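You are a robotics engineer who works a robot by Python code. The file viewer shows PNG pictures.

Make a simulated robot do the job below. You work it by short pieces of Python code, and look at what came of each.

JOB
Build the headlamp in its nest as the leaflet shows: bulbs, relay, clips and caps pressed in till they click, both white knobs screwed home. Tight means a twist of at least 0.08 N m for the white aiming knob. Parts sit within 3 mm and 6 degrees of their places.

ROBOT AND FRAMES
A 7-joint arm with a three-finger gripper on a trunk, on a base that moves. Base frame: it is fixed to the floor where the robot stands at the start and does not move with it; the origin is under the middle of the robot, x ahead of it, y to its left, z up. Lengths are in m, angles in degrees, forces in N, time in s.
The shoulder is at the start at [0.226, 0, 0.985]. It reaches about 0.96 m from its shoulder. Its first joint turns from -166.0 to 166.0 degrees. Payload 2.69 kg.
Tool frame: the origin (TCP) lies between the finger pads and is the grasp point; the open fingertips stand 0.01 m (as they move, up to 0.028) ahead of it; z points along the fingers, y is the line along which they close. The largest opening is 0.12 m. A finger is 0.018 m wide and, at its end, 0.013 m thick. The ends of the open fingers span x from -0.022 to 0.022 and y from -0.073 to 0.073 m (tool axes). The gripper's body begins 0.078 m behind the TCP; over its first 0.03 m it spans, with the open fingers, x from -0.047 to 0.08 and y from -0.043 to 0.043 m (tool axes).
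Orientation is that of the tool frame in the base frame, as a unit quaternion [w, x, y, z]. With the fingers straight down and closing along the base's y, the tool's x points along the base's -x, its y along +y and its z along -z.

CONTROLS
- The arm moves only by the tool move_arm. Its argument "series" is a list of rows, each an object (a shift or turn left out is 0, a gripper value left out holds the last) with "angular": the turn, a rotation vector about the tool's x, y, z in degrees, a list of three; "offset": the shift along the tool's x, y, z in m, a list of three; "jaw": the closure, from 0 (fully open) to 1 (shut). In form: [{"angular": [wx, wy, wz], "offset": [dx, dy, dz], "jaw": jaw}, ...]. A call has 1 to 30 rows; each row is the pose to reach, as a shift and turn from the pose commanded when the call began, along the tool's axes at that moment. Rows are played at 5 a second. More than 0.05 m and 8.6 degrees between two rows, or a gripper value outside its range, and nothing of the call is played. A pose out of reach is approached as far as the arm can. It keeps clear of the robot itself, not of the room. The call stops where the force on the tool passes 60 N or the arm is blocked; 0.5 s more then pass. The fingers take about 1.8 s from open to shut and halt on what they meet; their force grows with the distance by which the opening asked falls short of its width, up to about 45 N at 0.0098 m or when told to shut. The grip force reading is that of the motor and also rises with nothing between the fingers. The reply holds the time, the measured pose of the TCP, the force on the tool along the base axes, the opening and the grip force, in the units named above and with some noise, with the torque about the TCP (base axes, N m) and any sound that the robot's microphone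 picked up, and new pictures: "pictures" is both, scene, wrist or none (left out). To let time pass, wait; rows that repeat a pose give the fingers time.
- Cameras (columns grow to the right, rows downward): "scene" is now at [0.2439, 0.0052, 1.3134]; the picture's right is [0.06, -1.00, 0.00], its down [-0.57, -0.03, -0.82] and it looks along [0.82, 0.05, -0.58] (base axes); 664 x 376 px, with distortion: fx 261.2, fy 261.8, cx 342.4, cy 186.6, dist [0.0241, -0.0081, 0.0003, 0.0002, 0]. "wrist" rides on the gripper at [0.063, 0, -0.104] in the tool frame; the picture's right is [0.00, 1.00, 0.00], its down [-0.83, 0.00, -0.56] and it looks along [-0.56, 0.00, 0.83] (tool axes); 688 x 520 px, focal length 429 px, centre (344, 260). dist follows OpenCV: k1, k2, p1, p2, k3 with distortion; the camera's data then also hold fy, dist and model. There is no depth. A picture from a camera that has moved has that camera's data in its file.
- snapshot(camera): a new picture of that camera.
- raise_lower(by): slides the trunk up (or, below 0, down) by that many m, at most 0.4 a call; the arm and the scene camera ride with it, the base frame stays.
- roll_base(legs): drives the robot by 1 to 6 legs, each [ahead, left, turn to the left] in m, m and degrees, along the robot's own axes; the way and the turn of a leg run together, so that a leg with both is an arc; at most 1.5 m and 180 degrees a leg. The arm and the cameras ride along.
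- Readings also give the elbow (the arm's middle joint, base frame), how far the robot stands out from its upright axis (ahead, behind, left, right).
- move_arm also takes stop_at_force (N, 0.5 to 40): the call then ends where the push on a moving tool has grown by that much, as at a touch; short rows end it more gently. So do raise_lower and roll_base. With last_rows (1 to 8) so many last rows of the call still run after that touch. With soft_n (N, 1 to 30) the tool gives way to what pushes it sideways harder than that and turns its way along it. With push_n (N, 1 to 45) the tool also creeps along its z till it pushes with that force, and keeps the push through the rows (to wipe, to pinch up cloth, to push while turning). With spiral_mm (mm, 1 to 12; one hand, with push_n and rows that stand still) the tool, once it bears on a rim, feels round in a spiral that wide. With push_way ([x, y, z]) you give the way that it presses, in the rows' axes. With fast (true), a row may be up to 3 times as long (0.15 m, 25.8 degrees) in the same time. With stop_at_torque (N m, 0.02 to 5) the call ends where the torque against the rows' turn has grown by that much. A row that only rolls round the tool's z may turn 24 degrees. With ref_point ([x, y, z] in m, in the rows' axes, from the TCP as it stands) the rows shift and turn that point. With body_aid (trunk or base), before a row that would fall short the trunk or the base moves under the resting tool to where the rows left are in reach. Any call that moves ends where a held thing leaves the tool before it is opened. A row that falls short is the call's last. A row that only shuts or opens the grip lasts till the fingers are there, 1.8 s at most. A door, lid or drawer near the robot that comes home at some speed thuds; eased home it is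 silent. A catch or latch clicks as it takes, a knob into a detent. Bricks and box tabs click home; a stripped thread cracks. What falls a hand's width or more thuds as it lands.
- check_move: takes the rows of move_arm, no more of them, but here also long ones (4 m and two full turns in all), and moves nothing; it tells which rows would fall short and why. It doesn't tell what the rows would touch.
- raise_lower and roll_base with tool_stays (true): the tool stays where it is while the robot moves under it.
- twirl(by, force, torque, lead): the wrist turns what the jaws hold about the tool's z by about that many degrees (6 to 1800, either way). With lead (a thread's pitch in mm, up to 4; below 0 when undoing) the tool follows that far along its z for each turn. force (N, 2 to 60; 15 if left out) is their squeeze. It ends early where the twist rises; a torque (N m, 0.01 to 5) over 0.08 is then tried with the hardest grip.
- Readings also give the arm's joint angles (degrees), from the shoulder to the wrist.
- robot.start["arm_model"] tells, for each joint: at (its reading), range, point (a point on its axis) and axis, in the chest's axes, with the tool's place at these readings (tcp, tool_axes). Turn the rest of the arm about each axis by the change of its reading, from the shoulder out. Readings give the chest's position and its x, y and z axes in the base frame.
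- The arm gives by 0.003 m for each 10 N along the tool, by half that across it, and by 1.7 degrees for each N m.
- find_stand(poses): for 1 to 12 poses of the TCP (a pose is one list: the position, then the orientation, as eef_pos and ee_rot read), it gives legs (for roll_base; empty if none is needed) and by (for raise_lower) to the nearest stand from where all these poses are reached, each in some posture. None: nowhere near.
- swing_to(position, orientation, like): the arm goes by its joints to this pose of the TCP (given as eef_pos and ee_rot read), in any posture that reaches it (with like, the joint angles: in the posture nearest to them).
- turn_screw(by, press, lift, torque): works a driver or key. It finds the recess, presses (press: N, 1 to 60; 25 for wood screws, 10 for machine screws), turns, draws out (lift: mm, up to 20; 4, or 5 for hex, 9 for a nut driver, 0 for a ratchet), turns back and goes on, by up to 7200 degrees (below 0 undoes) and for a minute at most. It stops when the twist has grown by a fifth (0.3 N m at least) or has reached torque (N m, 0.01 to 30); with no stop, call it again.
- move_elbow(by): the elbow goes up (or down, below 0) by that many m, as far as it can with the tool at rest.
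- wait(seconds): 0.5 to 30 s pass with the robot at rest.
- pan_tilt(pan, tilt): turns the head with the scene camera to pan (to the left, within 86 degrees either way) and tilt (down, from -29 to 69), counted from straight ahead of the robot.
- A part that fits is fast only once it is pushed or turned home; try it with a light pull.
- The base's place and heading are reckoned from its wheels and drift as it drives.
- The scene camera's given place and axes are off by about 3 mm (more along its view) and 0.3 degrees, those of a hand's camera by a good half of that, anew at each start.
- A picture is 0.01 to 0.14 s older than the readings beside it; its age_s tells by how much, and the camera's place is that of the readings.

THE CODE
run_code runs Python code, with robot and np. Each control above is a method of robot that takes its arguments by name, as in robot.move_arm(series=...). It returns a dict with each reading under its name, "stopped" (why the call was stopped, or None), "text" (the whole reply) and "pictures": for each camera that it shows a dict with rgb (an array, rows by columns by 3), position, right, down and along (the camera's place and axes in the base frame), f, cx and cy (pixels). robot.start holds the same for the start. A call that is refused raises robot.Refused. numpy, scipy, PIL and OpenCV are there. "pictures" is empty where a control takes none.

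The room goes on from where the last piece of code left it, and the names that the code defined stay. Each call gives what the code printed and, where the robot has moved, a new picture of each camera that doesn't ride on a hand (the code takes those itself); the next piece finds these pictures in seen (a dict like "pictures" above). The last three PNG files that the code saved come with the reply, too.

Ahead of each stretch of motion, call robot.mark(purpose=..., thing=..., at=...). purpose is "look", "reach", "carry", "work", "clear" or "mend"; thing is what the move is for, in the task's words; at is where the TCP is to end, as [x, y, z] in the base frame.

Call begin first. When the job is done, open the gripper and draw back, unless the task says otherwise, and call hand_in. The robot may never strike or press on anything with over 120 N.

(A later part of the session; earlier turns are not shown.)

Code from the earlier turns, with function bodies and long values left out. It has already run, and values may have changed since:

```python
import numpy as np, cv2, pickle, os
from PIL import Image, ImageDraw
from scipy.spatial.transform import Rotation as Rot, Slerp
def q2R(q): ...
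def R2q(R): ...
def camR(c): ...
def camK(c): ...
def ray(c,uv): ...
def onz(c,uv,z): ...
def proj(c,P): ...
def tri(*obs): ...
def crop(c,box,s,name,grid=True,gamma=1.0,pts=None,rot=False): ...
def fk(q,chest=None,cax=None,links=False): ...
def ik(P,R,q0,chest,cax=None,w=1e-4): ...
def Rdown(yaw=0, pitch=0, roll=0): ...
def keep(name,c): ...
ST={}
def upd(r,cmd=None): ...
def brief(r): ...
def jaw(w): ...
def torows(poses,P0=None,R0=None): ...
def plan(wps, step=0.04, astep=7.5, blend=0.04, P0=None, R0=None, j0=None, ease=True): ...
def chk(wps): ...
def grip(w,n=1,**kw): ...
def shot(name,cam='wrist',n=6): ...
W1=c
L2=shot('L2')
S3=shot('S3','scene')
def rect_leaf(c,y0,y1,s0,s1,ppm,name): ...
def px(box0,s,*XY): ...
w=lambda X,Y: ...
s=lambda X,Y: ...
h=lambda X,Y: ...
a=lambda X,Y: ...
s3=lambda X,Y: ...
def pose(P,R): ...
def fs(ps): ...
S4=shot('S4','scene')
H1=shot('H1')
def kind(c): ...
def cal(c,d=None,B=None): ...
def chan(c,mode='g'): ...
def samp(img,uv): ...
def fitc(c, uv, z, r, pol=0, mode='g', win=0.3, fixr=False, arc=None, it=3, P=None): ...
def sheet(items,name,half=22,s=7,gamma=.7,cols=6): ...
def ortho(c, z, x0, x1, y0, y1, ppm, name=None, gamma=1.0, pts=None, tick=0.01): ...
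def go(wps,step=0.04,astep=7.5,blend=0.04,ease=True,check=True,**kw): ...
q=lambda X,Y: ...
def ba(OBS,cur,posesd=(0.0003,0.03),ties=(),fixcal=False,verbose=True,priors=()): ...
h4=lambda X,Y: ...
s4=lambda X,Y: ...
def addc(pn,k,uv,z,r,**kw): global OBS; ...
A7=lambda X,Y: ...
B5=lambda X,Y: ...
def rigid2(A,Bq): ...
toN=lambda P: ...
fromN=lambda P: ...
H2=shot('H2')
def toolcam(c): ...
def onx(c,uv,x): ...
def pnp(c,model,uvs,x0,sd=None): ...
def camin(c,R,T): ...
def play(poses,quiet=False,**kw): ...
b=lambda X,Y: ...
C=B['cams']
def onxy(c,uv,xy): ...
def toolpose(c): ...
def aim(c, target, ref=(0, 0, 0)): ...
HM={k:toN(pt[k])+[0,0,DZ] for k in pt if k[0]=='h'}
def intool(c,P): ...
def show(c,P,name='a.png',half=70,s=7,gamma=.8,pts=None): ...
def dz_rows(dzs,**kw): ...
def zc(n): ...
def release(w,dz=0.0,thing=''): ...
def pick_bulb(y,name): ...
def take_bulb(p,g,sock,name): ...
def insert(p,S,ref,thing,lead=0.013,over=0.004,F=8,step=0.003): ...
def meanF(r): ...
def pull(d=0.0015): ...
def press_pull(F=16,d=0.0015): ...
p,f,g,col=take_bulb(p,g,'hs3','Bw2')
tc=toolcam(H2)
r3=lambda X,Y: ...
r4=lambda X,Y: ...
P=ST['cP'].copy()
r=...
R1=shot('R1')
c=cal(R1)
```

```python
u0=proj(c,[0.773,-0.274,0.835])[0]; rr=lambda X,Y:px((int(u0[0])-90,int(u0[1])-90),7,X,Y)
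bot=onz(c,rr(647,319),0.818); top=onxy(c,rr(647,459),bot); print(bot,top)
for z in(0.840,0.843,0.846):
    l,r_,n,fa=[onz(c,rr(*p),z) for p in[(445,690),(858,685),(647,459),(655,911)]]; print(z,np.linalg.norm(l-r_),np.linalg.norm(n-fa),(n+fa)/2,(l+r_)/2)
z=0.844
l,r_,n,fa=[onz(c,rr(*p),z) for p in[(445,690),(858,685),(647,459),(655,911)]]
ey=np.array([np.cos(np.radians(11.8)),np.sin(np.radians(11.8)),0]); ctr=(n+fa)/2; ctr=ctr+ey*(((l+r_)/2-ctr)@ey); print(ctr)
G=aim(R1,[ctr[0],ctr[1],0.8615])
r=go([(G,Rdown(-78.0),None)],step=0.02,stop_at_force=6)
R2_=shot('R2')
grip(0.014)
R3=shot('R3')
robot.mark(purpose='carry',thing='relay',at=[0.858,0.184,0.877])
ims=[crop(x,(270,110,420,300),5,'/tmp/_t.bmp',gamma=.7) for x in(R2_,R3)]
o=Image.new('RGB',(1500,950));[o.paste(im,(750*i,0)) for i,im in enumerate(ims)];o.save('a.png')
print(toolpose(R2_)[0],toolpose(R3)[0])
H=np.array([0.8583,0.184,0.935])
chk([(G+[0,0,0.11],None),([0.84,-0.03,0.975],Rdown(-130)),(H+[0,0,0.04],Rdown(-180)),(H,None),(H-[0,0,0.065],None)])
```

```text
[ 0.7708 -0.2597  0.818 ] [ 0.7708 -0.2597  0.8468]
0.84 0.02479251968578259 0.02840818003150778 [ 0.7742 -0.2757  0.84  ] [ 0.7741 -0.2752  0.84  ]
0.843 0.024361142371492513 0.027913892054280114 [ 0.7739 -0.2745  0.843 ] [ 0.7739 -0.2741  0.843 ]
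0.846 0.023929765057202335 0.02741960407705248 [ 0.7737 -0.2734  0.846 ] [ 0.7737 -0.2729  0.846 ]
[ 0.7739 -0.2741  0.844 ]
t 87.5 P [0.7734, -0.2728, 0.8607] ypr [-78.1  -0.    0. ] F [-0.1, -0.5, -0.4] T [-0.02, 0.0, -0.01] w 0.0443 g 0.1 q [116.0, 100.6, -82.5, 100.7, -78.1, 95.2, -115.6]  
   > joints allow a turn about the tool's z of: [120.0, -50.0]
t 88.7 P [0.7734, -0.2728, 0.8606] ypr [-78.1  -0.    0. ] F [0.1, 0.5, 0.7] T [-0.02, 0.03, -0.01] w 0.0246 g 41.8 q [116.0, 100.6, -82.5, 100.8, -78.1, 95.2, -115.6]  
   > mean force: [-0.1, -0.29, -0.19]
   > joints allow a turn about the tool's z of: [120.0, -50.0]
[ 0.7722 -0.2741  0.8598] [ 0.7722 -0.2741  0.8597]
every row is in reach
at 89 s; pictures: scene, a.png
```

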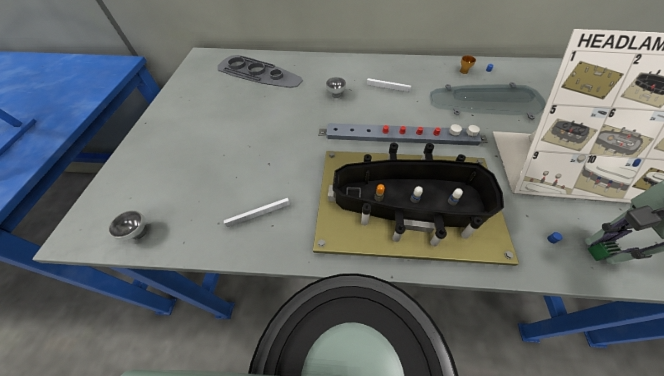

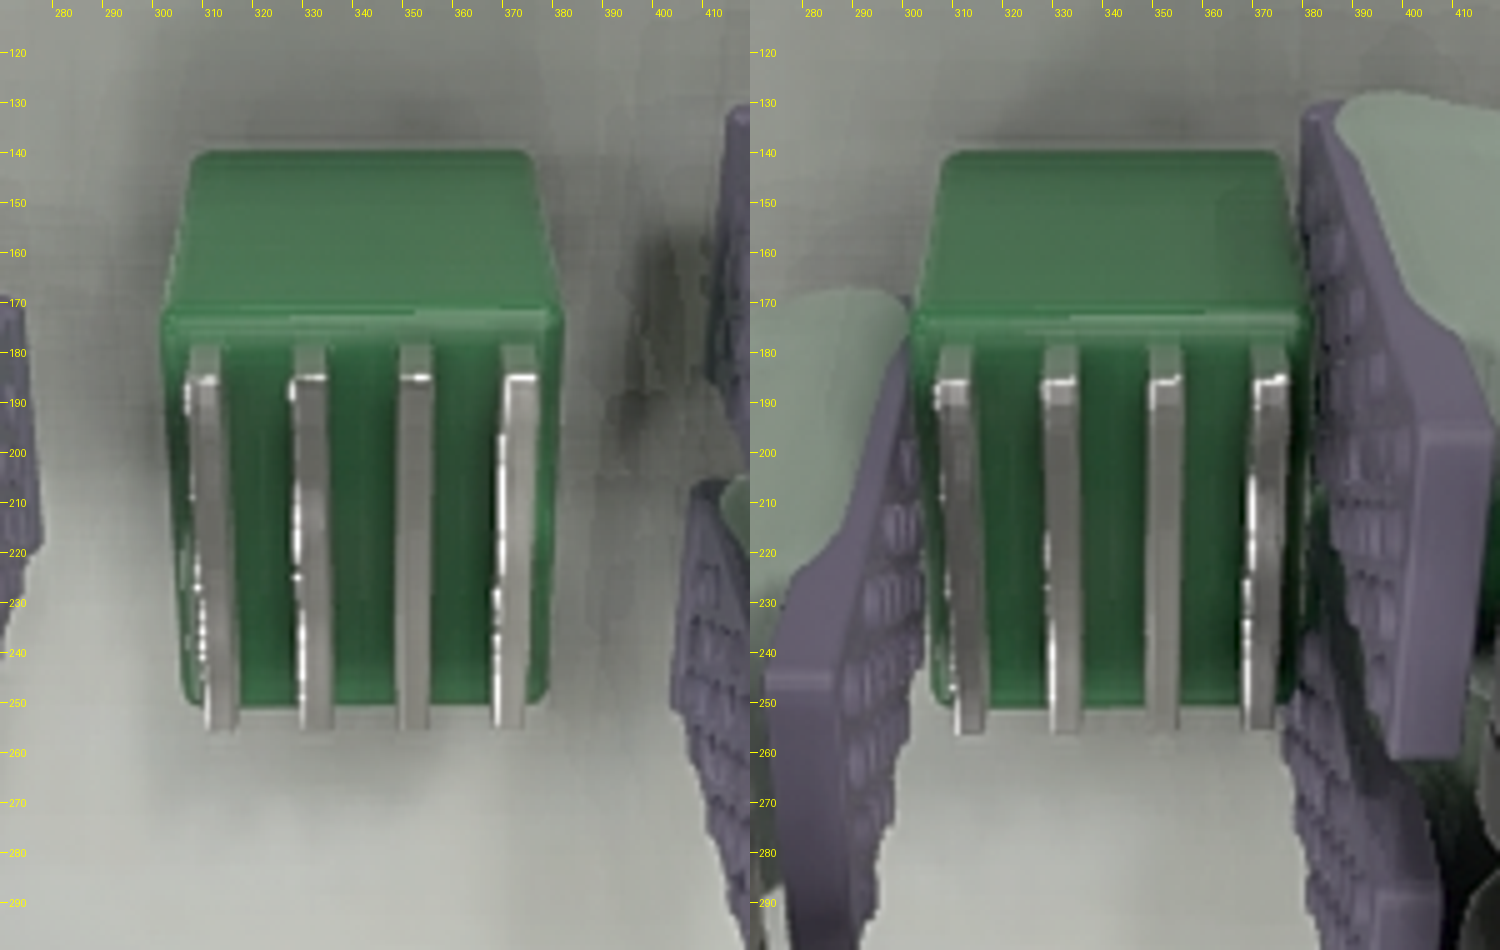

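```python
r=go([(G+[0,0,0.10],None,None),([0.845,0.0,0.965],Rdown(-135),None),(H+[0,-0.002,0.03],Rdown(-179.8),None),(H+[0,-0.002,-0.013],None,None)],step=0.035,blend=0.04)
R4=shot('R4');c=cal(R4)
crop(R4,(230,40,460,330),5,'a.png',gamma=.6)
ortho(c,0.8408,0.83,0.89,0.155,0.215,18000,'b.png',gamma=.6,tick=0.005)
print(toolpose(R4))
```

```text
t 93.2 P [0.8573, 0.1818, 0.9208] ypr [-179.5    0.2   -0. ] F [0.0, -0.1, -0.4] T [0.01, -0.04, 0.01] w 0.0246 g 42.5 q [73.9, 110.9, -65.3, 133.6, -58.0, 92.1, 64.7]  
   > joints allow a turn about the tool's z of: [20.0, -250.0]
(array([0.857 , 0.1831, 0.9206]), array([[ 0.9999,  0.0125, -0.0017],
       [ 0.0125, -0.9999,  0.001 ],
       [-0.0017, -0.001 , -1.    ]]))
at 93 s; pictures: scene, a.png, b.png
```

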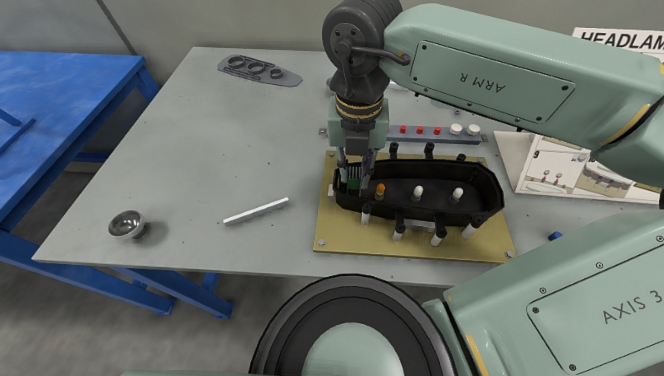

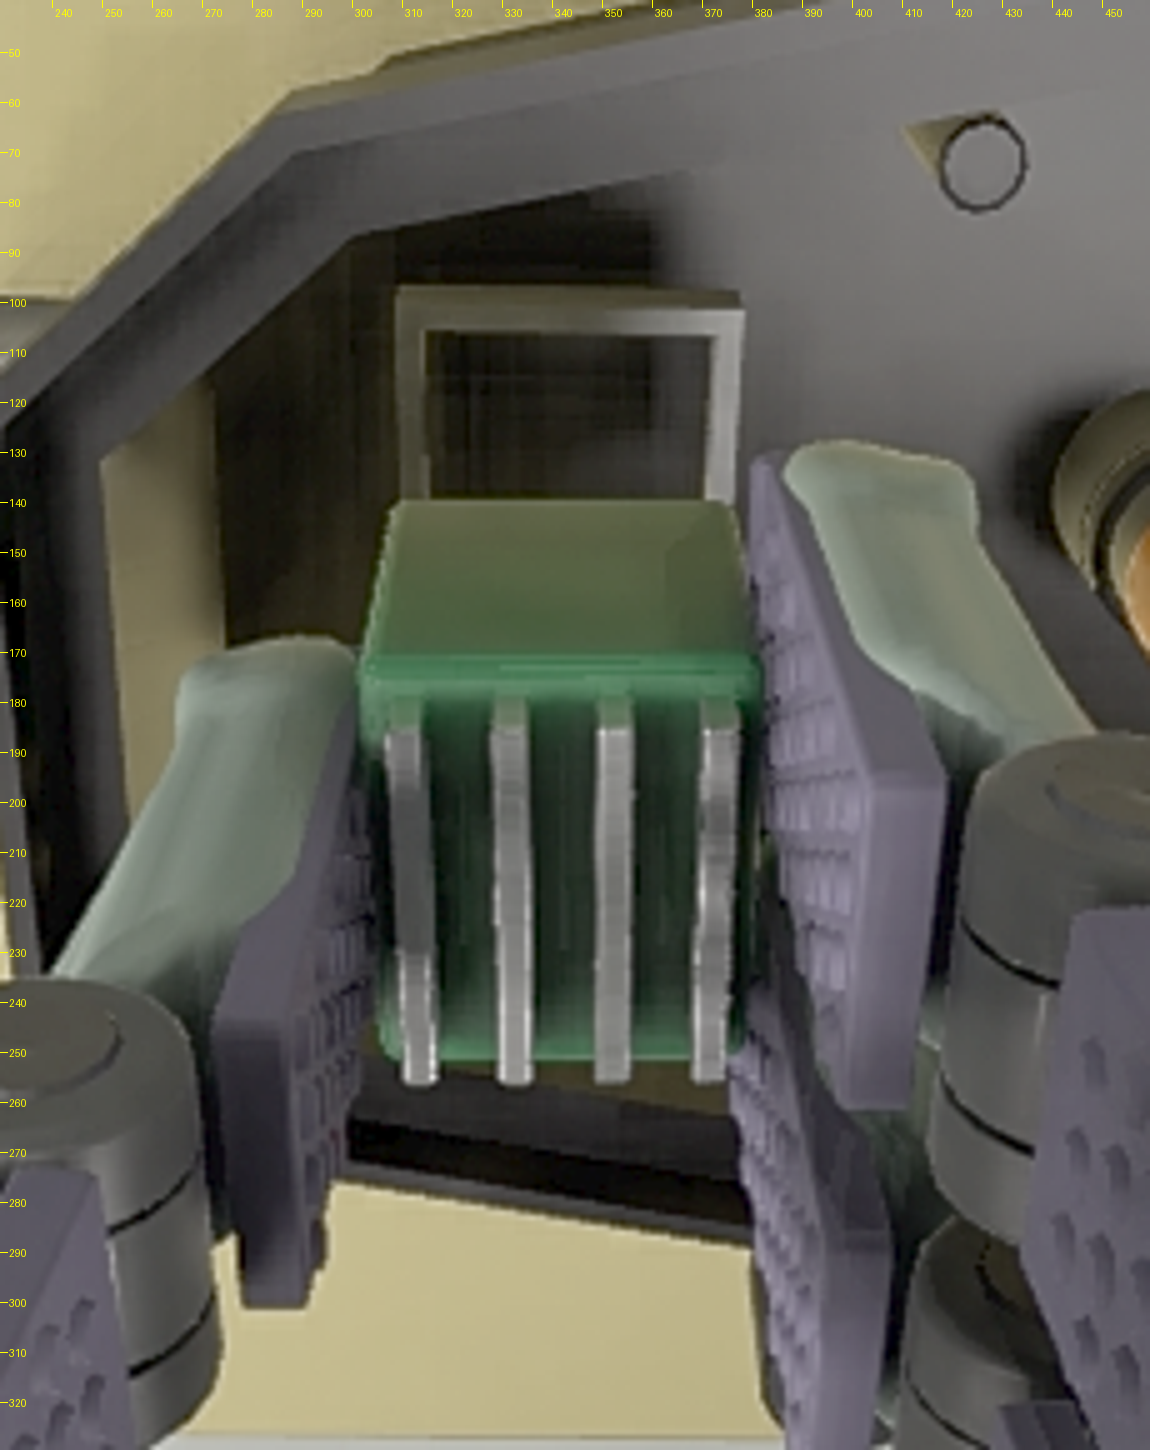

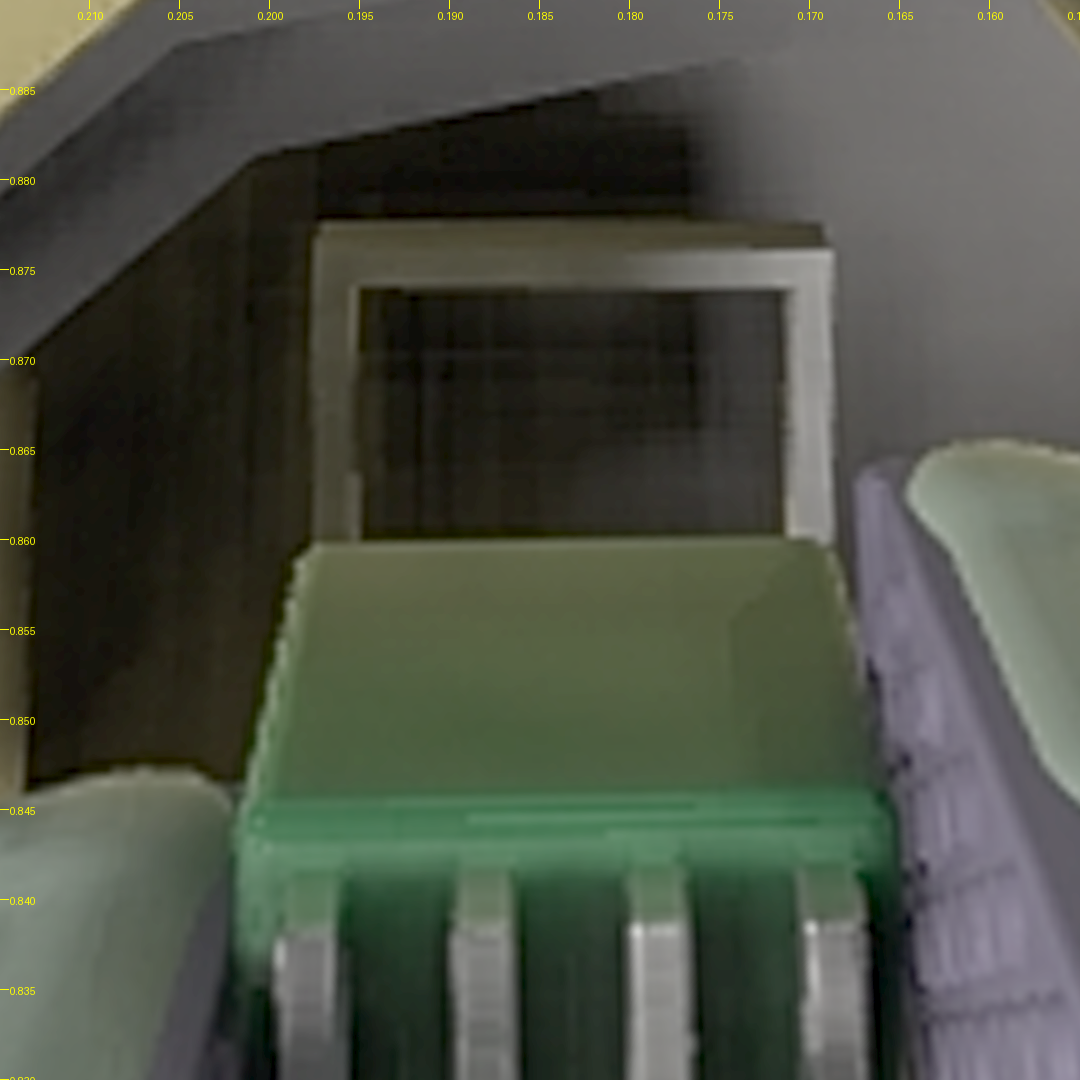

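```python
tc=toolcam(R4); p4=lambda X,Y:px((230,40),5,X,Y)
def ontz(c,uv,z):
    o,v=ray(c,uv); return o+v*(z-o[2])/v[2]
fb=ontz(tc,p4(562,500),0.0412); print('bottom front',fb,[ontz(tc,p4(*p),0.0412) for p in[(390,508),(735,508)]])
for z in(0.013,0.015): print(z,ontz(tc,p4(562,655),z),ontz(tc,p4(562,1059),z),ontz(tc,p4(360,680),z),ontz(tc,p4(762,680),z))
S=np.array([0.8740-0.0143,0.1831,0.834]); ref=np.array([fb[0]-0.014,0.0000,0.0417])
Pin=aim(R4,S,ref); print(Pin,ref)
Rr=Rot.from_euler('z',-0.85,degrees=True).as_matrix()@ST['cR']
robot.mark(purpose='work',thing='relay',at=list(Pin))
r=go([(Pin+[0,0,0.035],Rr,None),(Pin+[0,0,0.013],None,None)],step=0.012,blend=0.005,stop_at_force=6)
R5=shot('R5');c=cal(R5)
crop(R5,(270,90,420,220),8,'a.png',gamma=.55); print(toolpose(R5)[0])
```

```text
bottom front [ 0.0159 -0.0003  0.0412] [array([ 0.0153, -0.012 ,  0.0412]), array([0.0153, 0.0116, 0.0412])]
0.013 [ 0.0162 -0.0002  0.013 ] [-0.0114 -0.0002  0.013 ] [ 0.0146 -0.0119  0.013 ] [0.0147 0.0113 0.013 ]
0.015 [ 0.0153 -0.0002  0.015 ] [-0.0127 -0.0002  0.015 ] [ 0.0138 -0.0121  0.015 ] [0.0138 0.0115 0.015 ]
[0.8592 0.1819 0.8771] [0.0019 0.     0.0417]
t 94.8 P [0.8584, 0.1837, 0.8894] ypr [179.4   0.   -0.1] F [0.0, -0.4, -0.7] T [0.01, -0.04, 0.01] w 0.0246 g 42.8 q [73.7, 109.6, -70.1, 136.2, -62.3, 88.7, 66.5]  
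   > joints allow a turn about the tool's z of: [30.0, -250.0]
[0.8584 0.1843 0.8885]
at 95 s; pictures: scene, a.png
```

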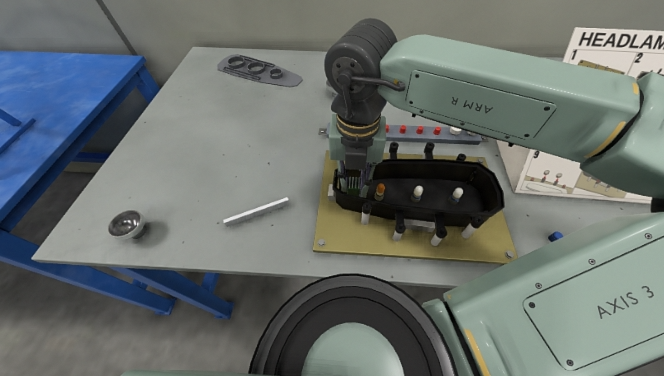

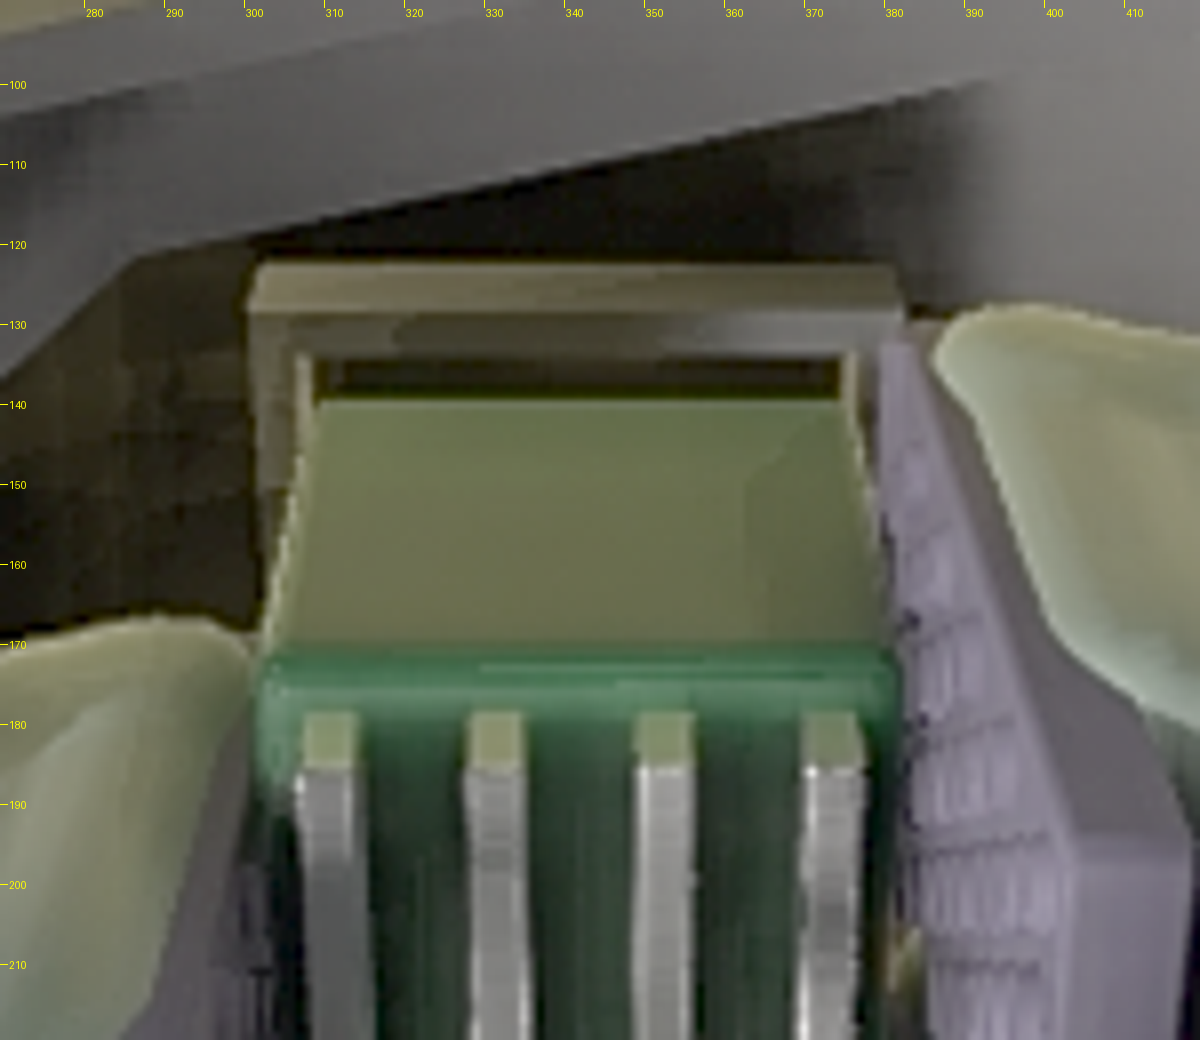

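```python
tc=toolcam(R5); p5=lambda X,Y:px((270,90),8,X,Y)
for z in(0.047,0.0485,0.05): print(z,ontz(tc,p5(297,356),z),ontz(tc,p5(855,356),z),ontz(tc,p5(249,312),z),ontz(tc,p5(906,312),z))
e=ontz(tc,p5(576,356),0.0483); dx=e[0]-(fb[0]+0.0004); print(dx)
P0=ST['cP'].copy()+ST['cR']@[np.clip(dx,-0.001,0.001),0,0]
ps=[(P0+[0,0,-d],ST['cR'],None) for d in np.arange(0.002,0.0201,0.003)]
r=play(ps,stop_at_force=10)
if 'snap' in r['text']: r1,fz=press_pull()
crop(shot('R6'),(270,90,420,270),6,'a.png',gamma=.55)
```

```text
0.047 [ 0.0159 -0.0127  0.047 ] [0.0159 0.0119 0.047 ] [ 0.0178 -0.0147  0.047 ] [0.0179 0.014  0.047 ]
0.0485 [ 0.0154 -0.0129  0.0485] [0.0155 0.012  0.0485] [ 0.0173 -0.0149  0.0485] [0.0174 0.0141 0.0485]
0.05 [ 0.0149 -0.013   0.05  ] [0.015  0.0121 0.05  ] [ 0.0169 -0.015   0.05  ] [0.017  0.0143 0.05  ]
-0.0007636514173577878
t 96.6 P [0.8579, 0.1823, 0.8783] ypr [179.4   0.   -0.2] F [-1.1, -0.7, -1.8] T [0.01, -0.02, 0.01] w 0.0239 g 43.0 q [73.7, 109.2, -71.5, 137.0, -63.6, 87.7, 66.9] STOP: stopped in row 6: the force on the tool changed by as much as was asked; the commanded pose now lies on the row's line, as far along as the tool got
   > joints allow a turn about the tool's z of: [30.0, -250.0]
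   > heard: snap
   > stopped in row 6: the force on the tool changed by as much as was asked; the commanded pose now lies on the row's line, as far along as the tool got
t 97.5 P [0.8572, 0.1839, 0.8772] ypr [179.4  -0.1  -0.1] F [-0.3, -0.8, 7.9] T [-0.02, 0.04, 0.03] w 0.0239 g 41.8 q [73.6, 109.1, -71.9, 137.2, -64.1, 87.5, 67.0]  
   > mean force: [-0.35, -0.31, 7.91]
   > joints allow a turn about the tool's z of: [40.0, -250.0]
t 98.6 P [0.8573, 0.1839, 0.8775] ypr [179.4  -0.1  -0.2] F [-0.6, -0.3, -2.3] T [0.03, -0.03, -0.01] w 0.0239 g 42.8 q [73.7, 109.2, -71.8, 137.2, -63.9, 87.5, 66.9]  
   > mean force: [-0.14, -0.1, -1.96]
   > joints allow a turn about the tool's z of: [30.0, -250.0]
at 99 s; pictures: scene, a.png
```

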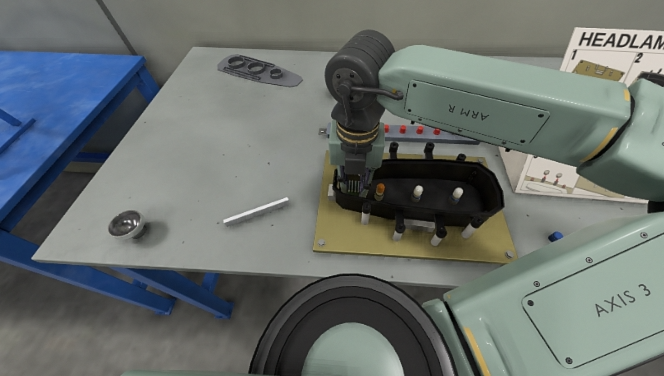

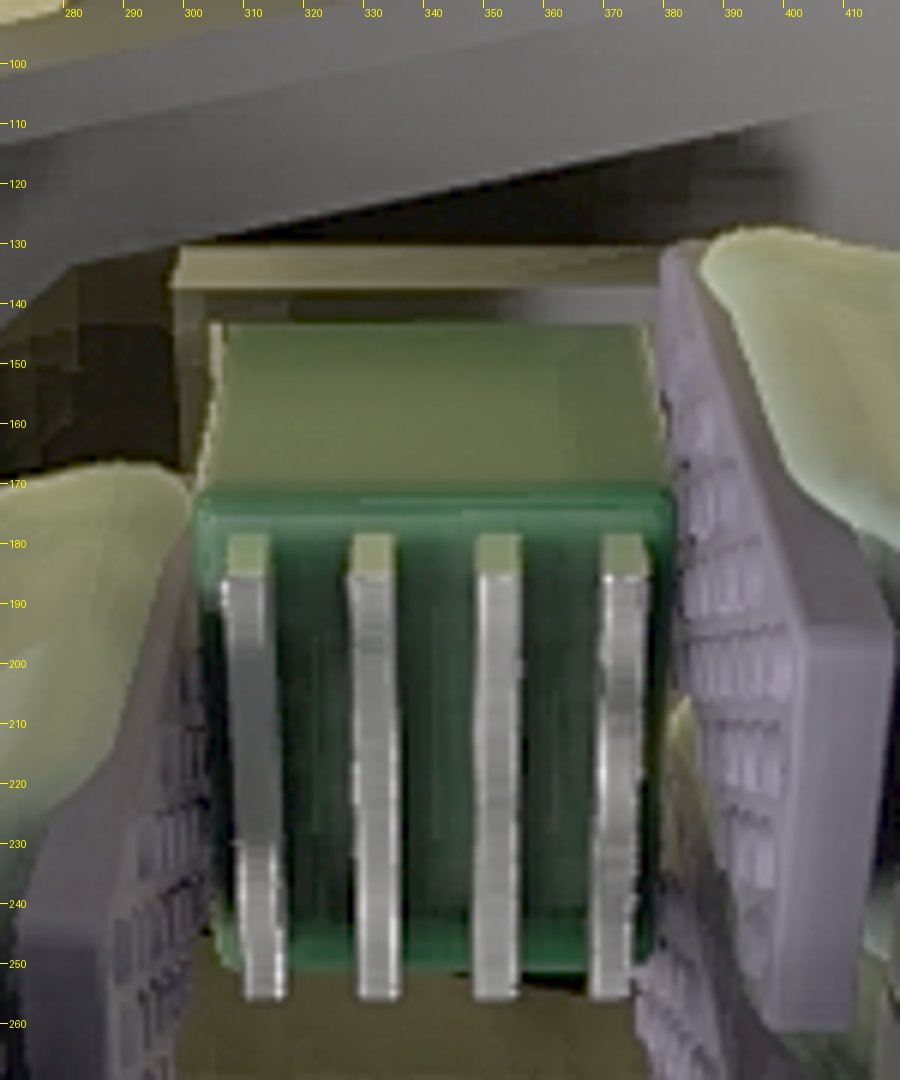

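```python
crop(S3,(0,200,70,255),12,'a.png');crop(S4,(95,195,165,250),12,'b.png')
ims=[crop(S4,(315,70,360,105),14,'/tmp/_t.bmp'),crop(W1,(315,365,370,415),10,'/tmp/_t.bmp'),crop(L2,(255,360,345,400),10,'/tmp/_t.bmp',rot=True,grid=False),crop(H1,(540,380,610,450),7,'/tmp/_t.bmp'),crop(S4,(445,48,500,82),14,'/tmp/_t.bmp')]
o=Image.new('RGB',(1800,1000));o.paste(ims[0],(0,0));o.paste(ims[1],(640,0));o.paste(ims[3],(1250,0));o.paste(ims[2],(0,520));o.paste(ims[4],(950,520));o.save('c.png')
```

```text
at 99 s; pictures: a.png, b.png, c.png
```

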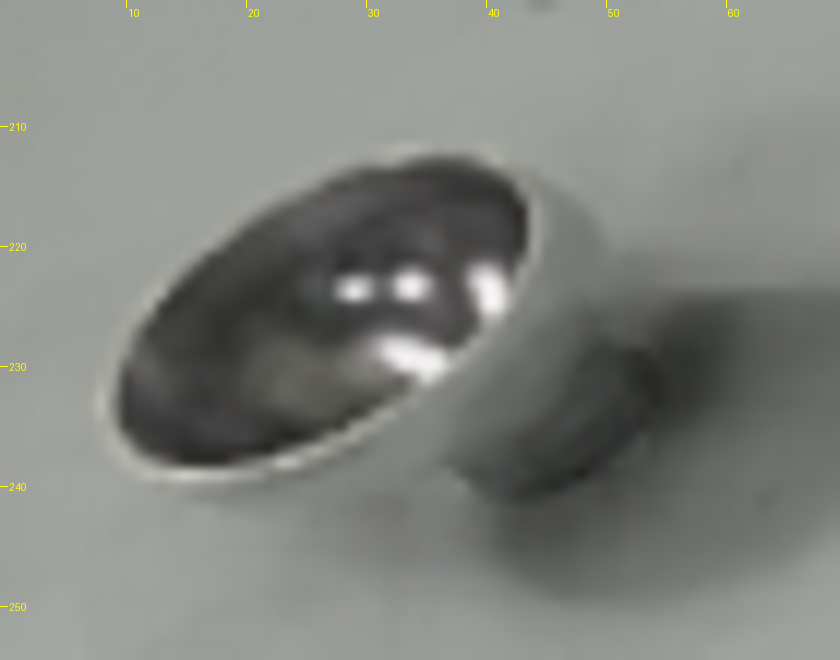

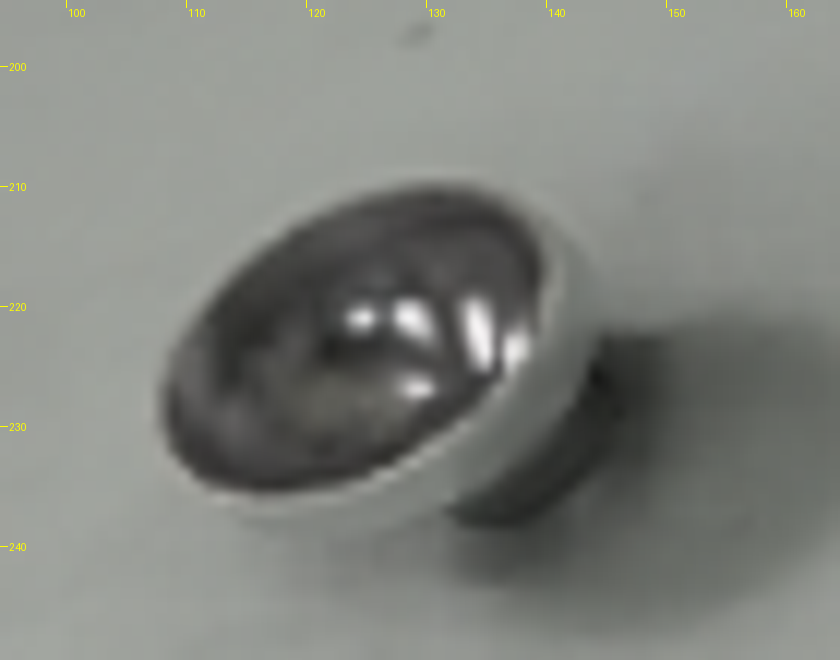

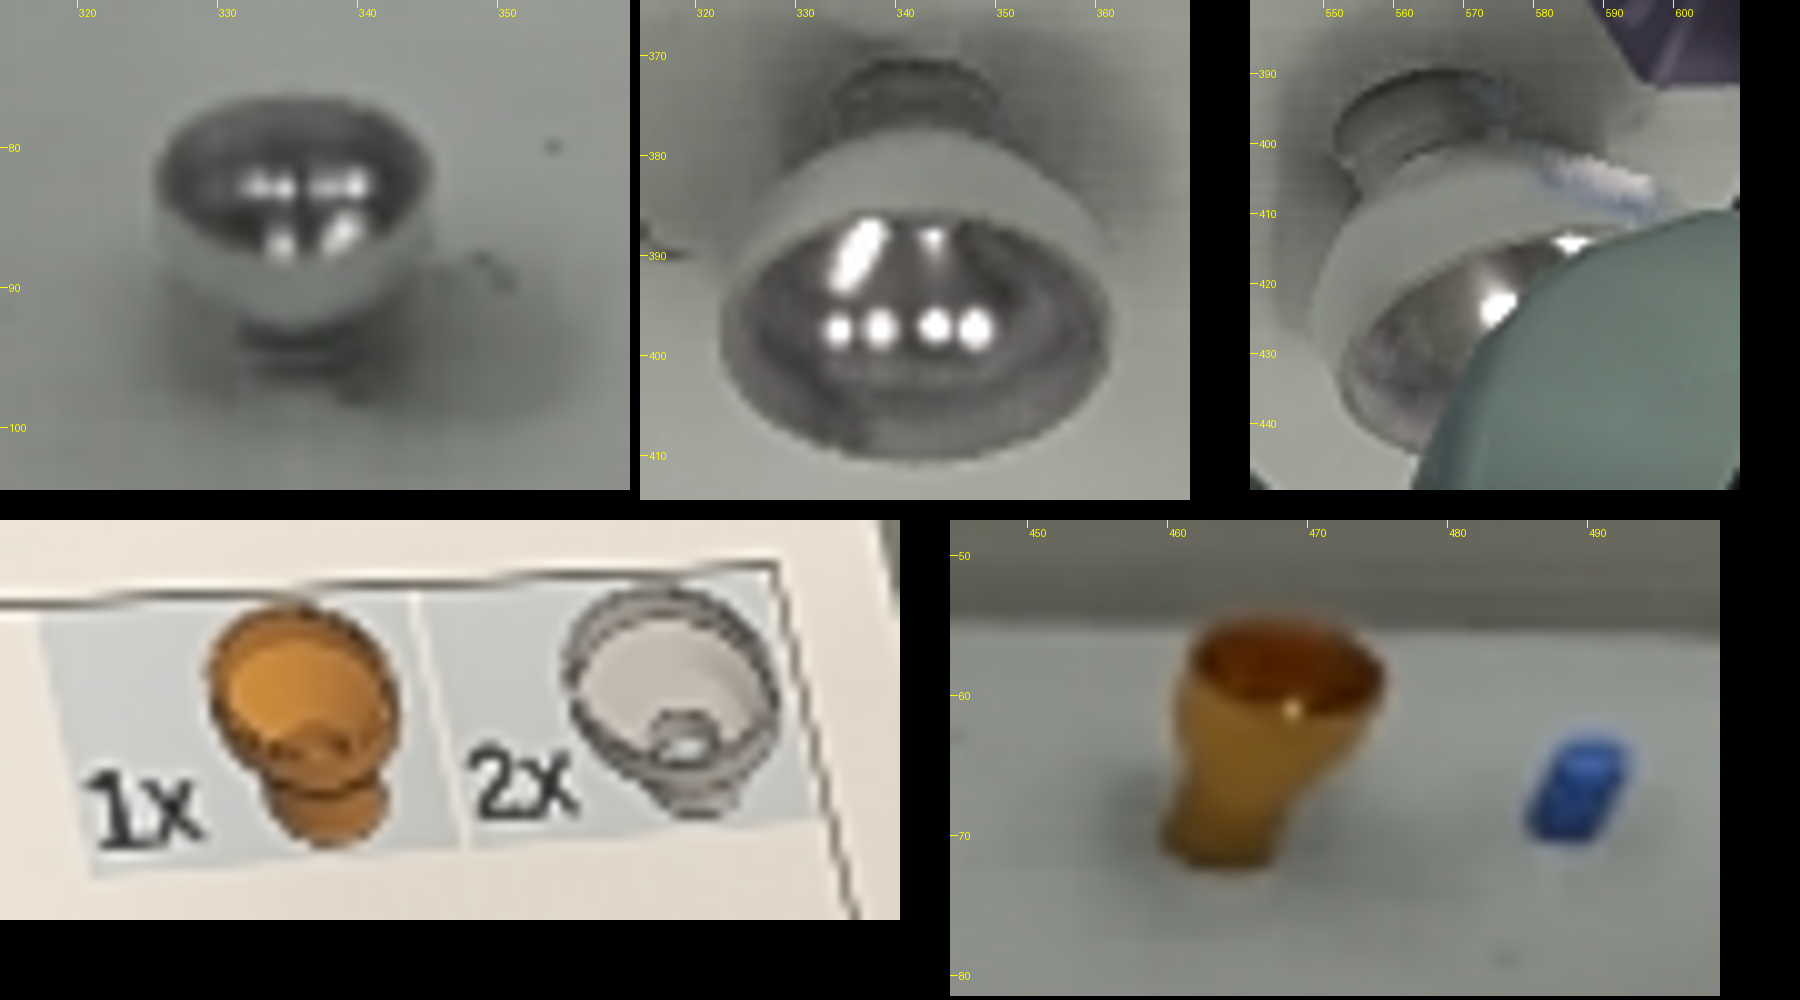

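```python
def tricirc(views,z,r,**kw):
    for it in range(3):
        fs=[fitc(c,uv,z,r,**kw) for c,uv in views]; views=[(c,f['uv']) for (c,_),f in zip(views,fs)]
        P,e=tri(*views); z=P[2]; r=float(np.mean([f['r'] for f in fs]))
    return P,r,e
bw1=tricirc([(C['S3'],px((0,200),12,322,312)),(C['S4'],px((95,195),12,352,336))],0.858,0.026,pol=1,win=.15); print(bw1)
bw2=tricirc([(C['S4'],px((315,70),14,294,178)),(C['W1'],px((315,365),10,276,337)),(C['S3'],s3(822,249))],0.858,0.026,pol=1,win=.15); print(bw2)
amb=tricirc([(C['S4'],px((445,48),14,338,146)),(C['S3'],px((360,45),14,728,208))],0.858,0.02,pol=1,win=.15); print(amb, onz(C['S4'],px((445,48),14,338,146),0.857))
cp2=tri((C['S4'],px((445,48),14,642,242)),(C['S3'],px((360,45),14,1055,302)));print(cp2,onz(C['S4'],px((445,48),14,642,242),0.834))
robot.mark(purpose='clear',thing='relay',at=[0.858,0.183,0.95])
r=play([(ST['cP']+[0,-0.0007,-0.001],ST['cR'],jaw(0.028))]*4)
BW1=bw1[0]
robot.mark(purpose='reach',thing='chrome reflector',at=[BW1[0],BW1[1],0.875])
P=ST['cP'].copy()
r=go([([P[0],P[1],0.925],None,None),([P[0],P[1],0.965],None,None),([BW1[0]+0.01,BW1[1]-0.03,0.965],Rdown(-112),jaw(0.075)),([BW1[0],BW1[1],0.925],Rdown(-110),None)],step=0.035,blend=0.025)
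print(r['elbow'])
F1=shot('F1');c=cal(F1)
f=fitc(c,None,BW1[2],0.027,pol=0,mode='rgb',win=.15,P=BW1);print(f['C'],f['r'],f['res'])
show(c,BW1,'a.png',half=110,s=6,pts=f['out'])
```

```text
(array([0.7564, 0.6011, 0.8534]), 0.02595480933610017, [0.02, 0.02])
(array([1.2168, 0.2495, 0.857 ]), 0.027103789004689637, [0.15, 0.19, 0.09])
(array([ 1.3633, -0.1446,  0.8559]), 0.020717383316206903, [0.05, 0.05]) [ 1.3631 -0.1442  0.857 ]
(array([ 1.3755, -0.2233,  0.8308]), [0.04, 0.04]) [ 1.3695 -0.2203  0.834 ]
t 99.8 P [0.8573, 0.1842, 0.8776] ypr [179.4  -0.1  -0.2] F [0.6, 0.4, -0.2] T [-0.01, 0.0, 0.01] w 0.0278 g 0.0 q [73.6, 109.2, -71.8, 137.2, -63.9, 87.5, 66.9]  
   > mean force: [-0.3, -2.9, -0.5]
   > joints allow a turn about the tool's z of: [40.0, -250.0]
t 103.8 P [0.7536, 0.6036, 0.9264] ypr [-110.2   -0.1    0.2] F [1.2, 0.0, 0.7] T [0.0, -0.05, 0.01] w 0.0747 g 0.0 q [-8.9, 111.1, -79.3, 103.6, -67.2, 94.8, 45.8]  
   > joints allow a turn about the tool's z of: [130.0, -220.0]
[0.8793, 0.2652, 1.1161]
[0.7567 0.5975 0.8534] 0.02625361307157801 0.08488883894487842
at 104 s; pictures: scene, a.png
```

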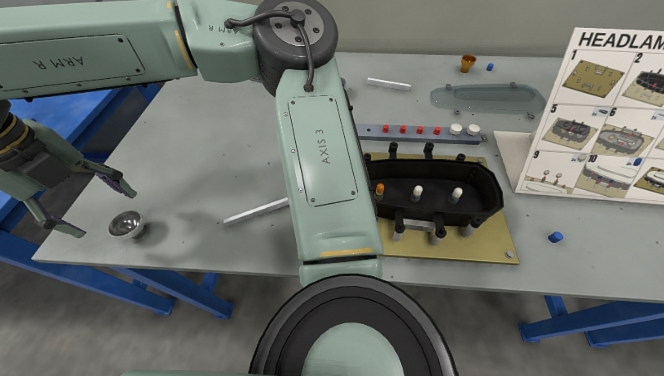

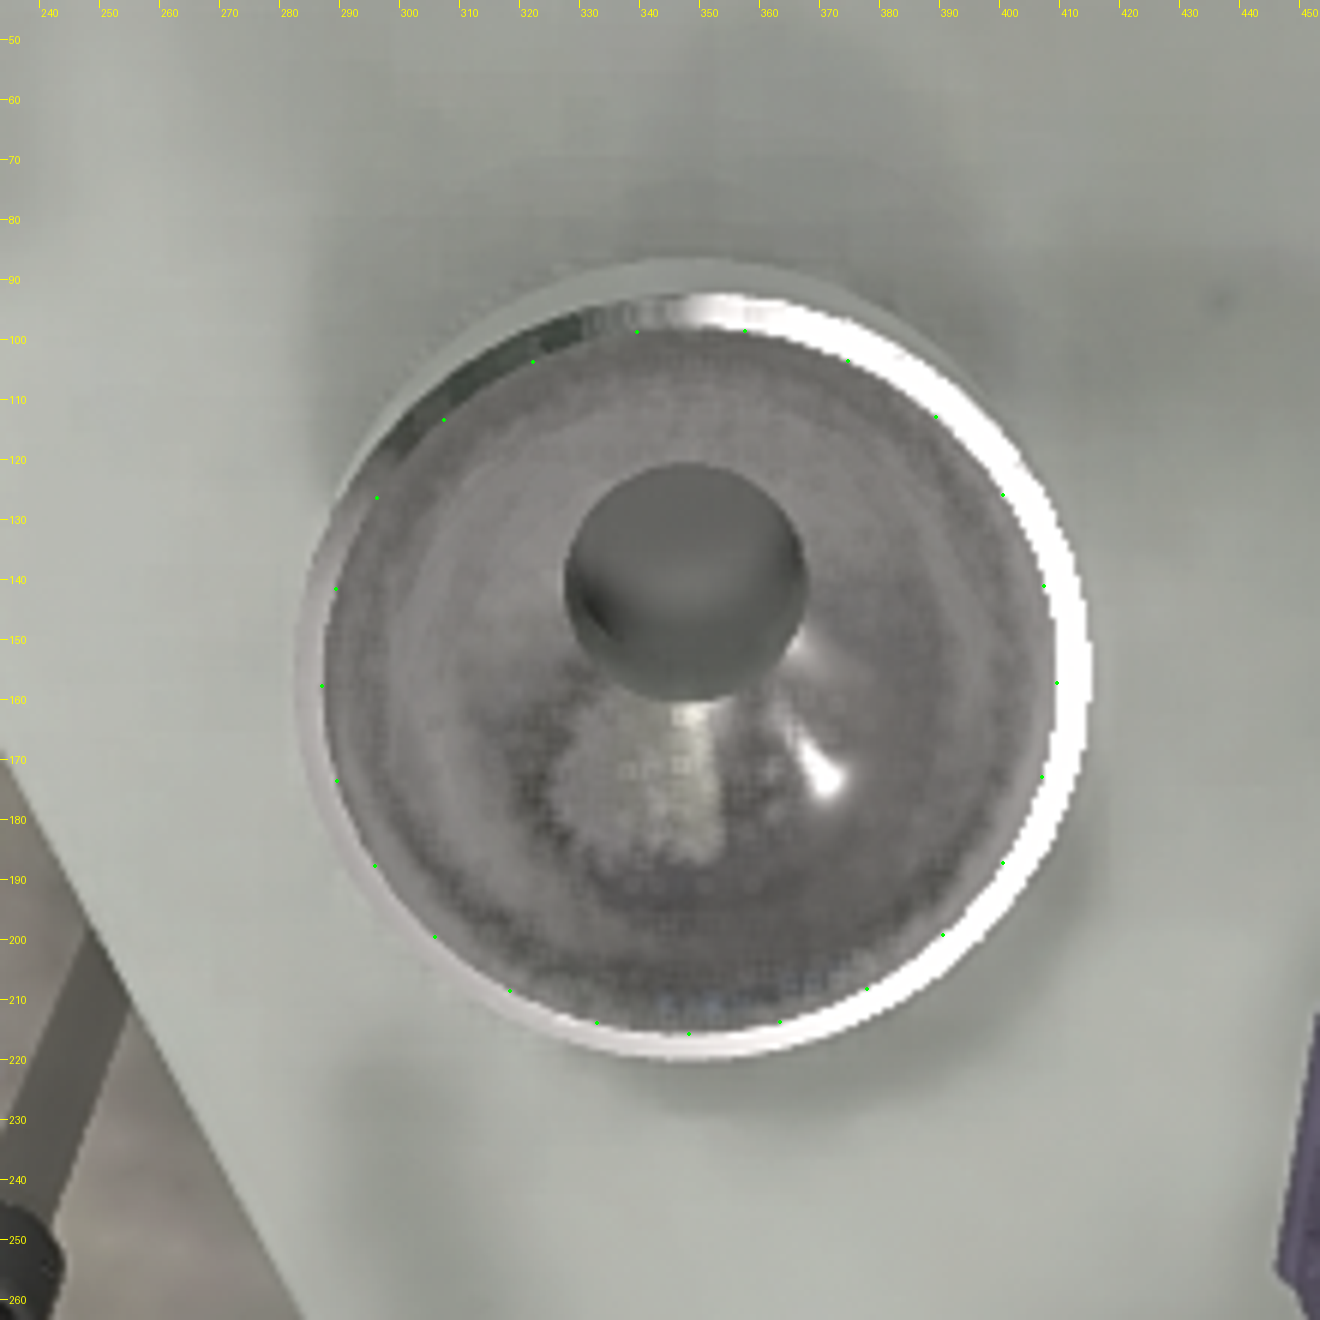

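```python
P,rr_,e=tricirc([(c,f['uv']),(C['S4'],px((95,195),12,352,336))],0.856,0.026,pol=0,mode='rgb',win=.08);print(P,rr_,e)
zr=0.8565
f=fitc(c,None,zr,0.026,pol=0,mode='rgb',win=.06,P=P);print(f['C'],f['r'])
u0=proj(c,BW1)[0]; hu=px((int(u0[0])-110,int(u0[1])-110),6,686,583)
hz=onxy(c,hu,f['C']);print('hole',hz); hh=fitc(c,hu,hz[2],0.0093,pol=1,win=.15);print(hh['C'],hh['r'])
G=aim(F1,[f['C'][0],f['C'][1],zr+0.0155])
r=go([(G,None,None)],step=0.02,stop_at_force=6); assert not r['stopped']
grip(0.051)
F2=shot('F2')
robot.mark(purpose='carry',thing='chrome reflector',at=[0.859,-0.019,0.888])
H=np.array([HM['hs3'][0],HM['hs3'][1]-0.001,0.942])
r=go([(G+[0,0,0.095],None,None),([0.87,0.25,0.975],Rdown(-98),None),(H+[0,0.01,0.03],Rdown(-90),None),(H,None,None)],step=0.04,blend=0.05)
F3=shot('F3')
ims=[crop(x,(220,70,470,350),3.6,'/tmp/_t.bmp',gamma=.8) for x in(F2,F3)]
o=Image.new('RGB',(1800,1008));[o.paste(im,(900*i,0)) for i,im in enumerate(ims)];o.save('a.png')
```

```text
[0.7561 0.5986 0.8555] 0.025941669867620854 [2.15, 0.6]
[0.7571 0.5986 0.8565] 0.025791371226950285
hole [0.7572 0.5985 0.8291]
[0.7571 0.5983 0.8291] 0.00965619769817784
t 106.5 P [0.758, 0.5988, 0.8719] ypr [-110.2   -0.2    0.1] F [-0.3, -0.2, -0.4] T [0.01, 0.01, 0.03] w 0.0747 g 0.1 q [-7.9, 107.6, -84.0, 107.8, -71.8, 90.1, 47.2]  
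   > joints allow a turn about the tool's z of: [130.0, -220.0]
t 107.2 P [0.7579, 0.5989, 0.8718] ypr [-110.2   -0.2    0.1] F [0.1, 0.5, -0.4] T [-0.01, 0.02, -0.02] w 0.0544 g 14.8 q [-7.9, 107.6, -84.0, 107.8, -71.8, 90.0, 47.2]  
   > mean force: [-0.04, -0.15, -0.08]
   > joints allow a turn about the tool's z of: [130.0, -220.0]
t 111.8 P [0.8574, -0.0212, 0.9423] ypr [-90.3   0.1   0.2] F [0.0, -0.4, -0.7] T [-0.05, 0.0, 0.02] w 0.0544 g 13.5 q [99.0, 106.1, -66.2, 122.2, -63.4, 100.2, -60.4]  
   > joints allow a turn about the tool's z of: [30.0, -110.0]
at 112 s; pictures: scene, a.png
```

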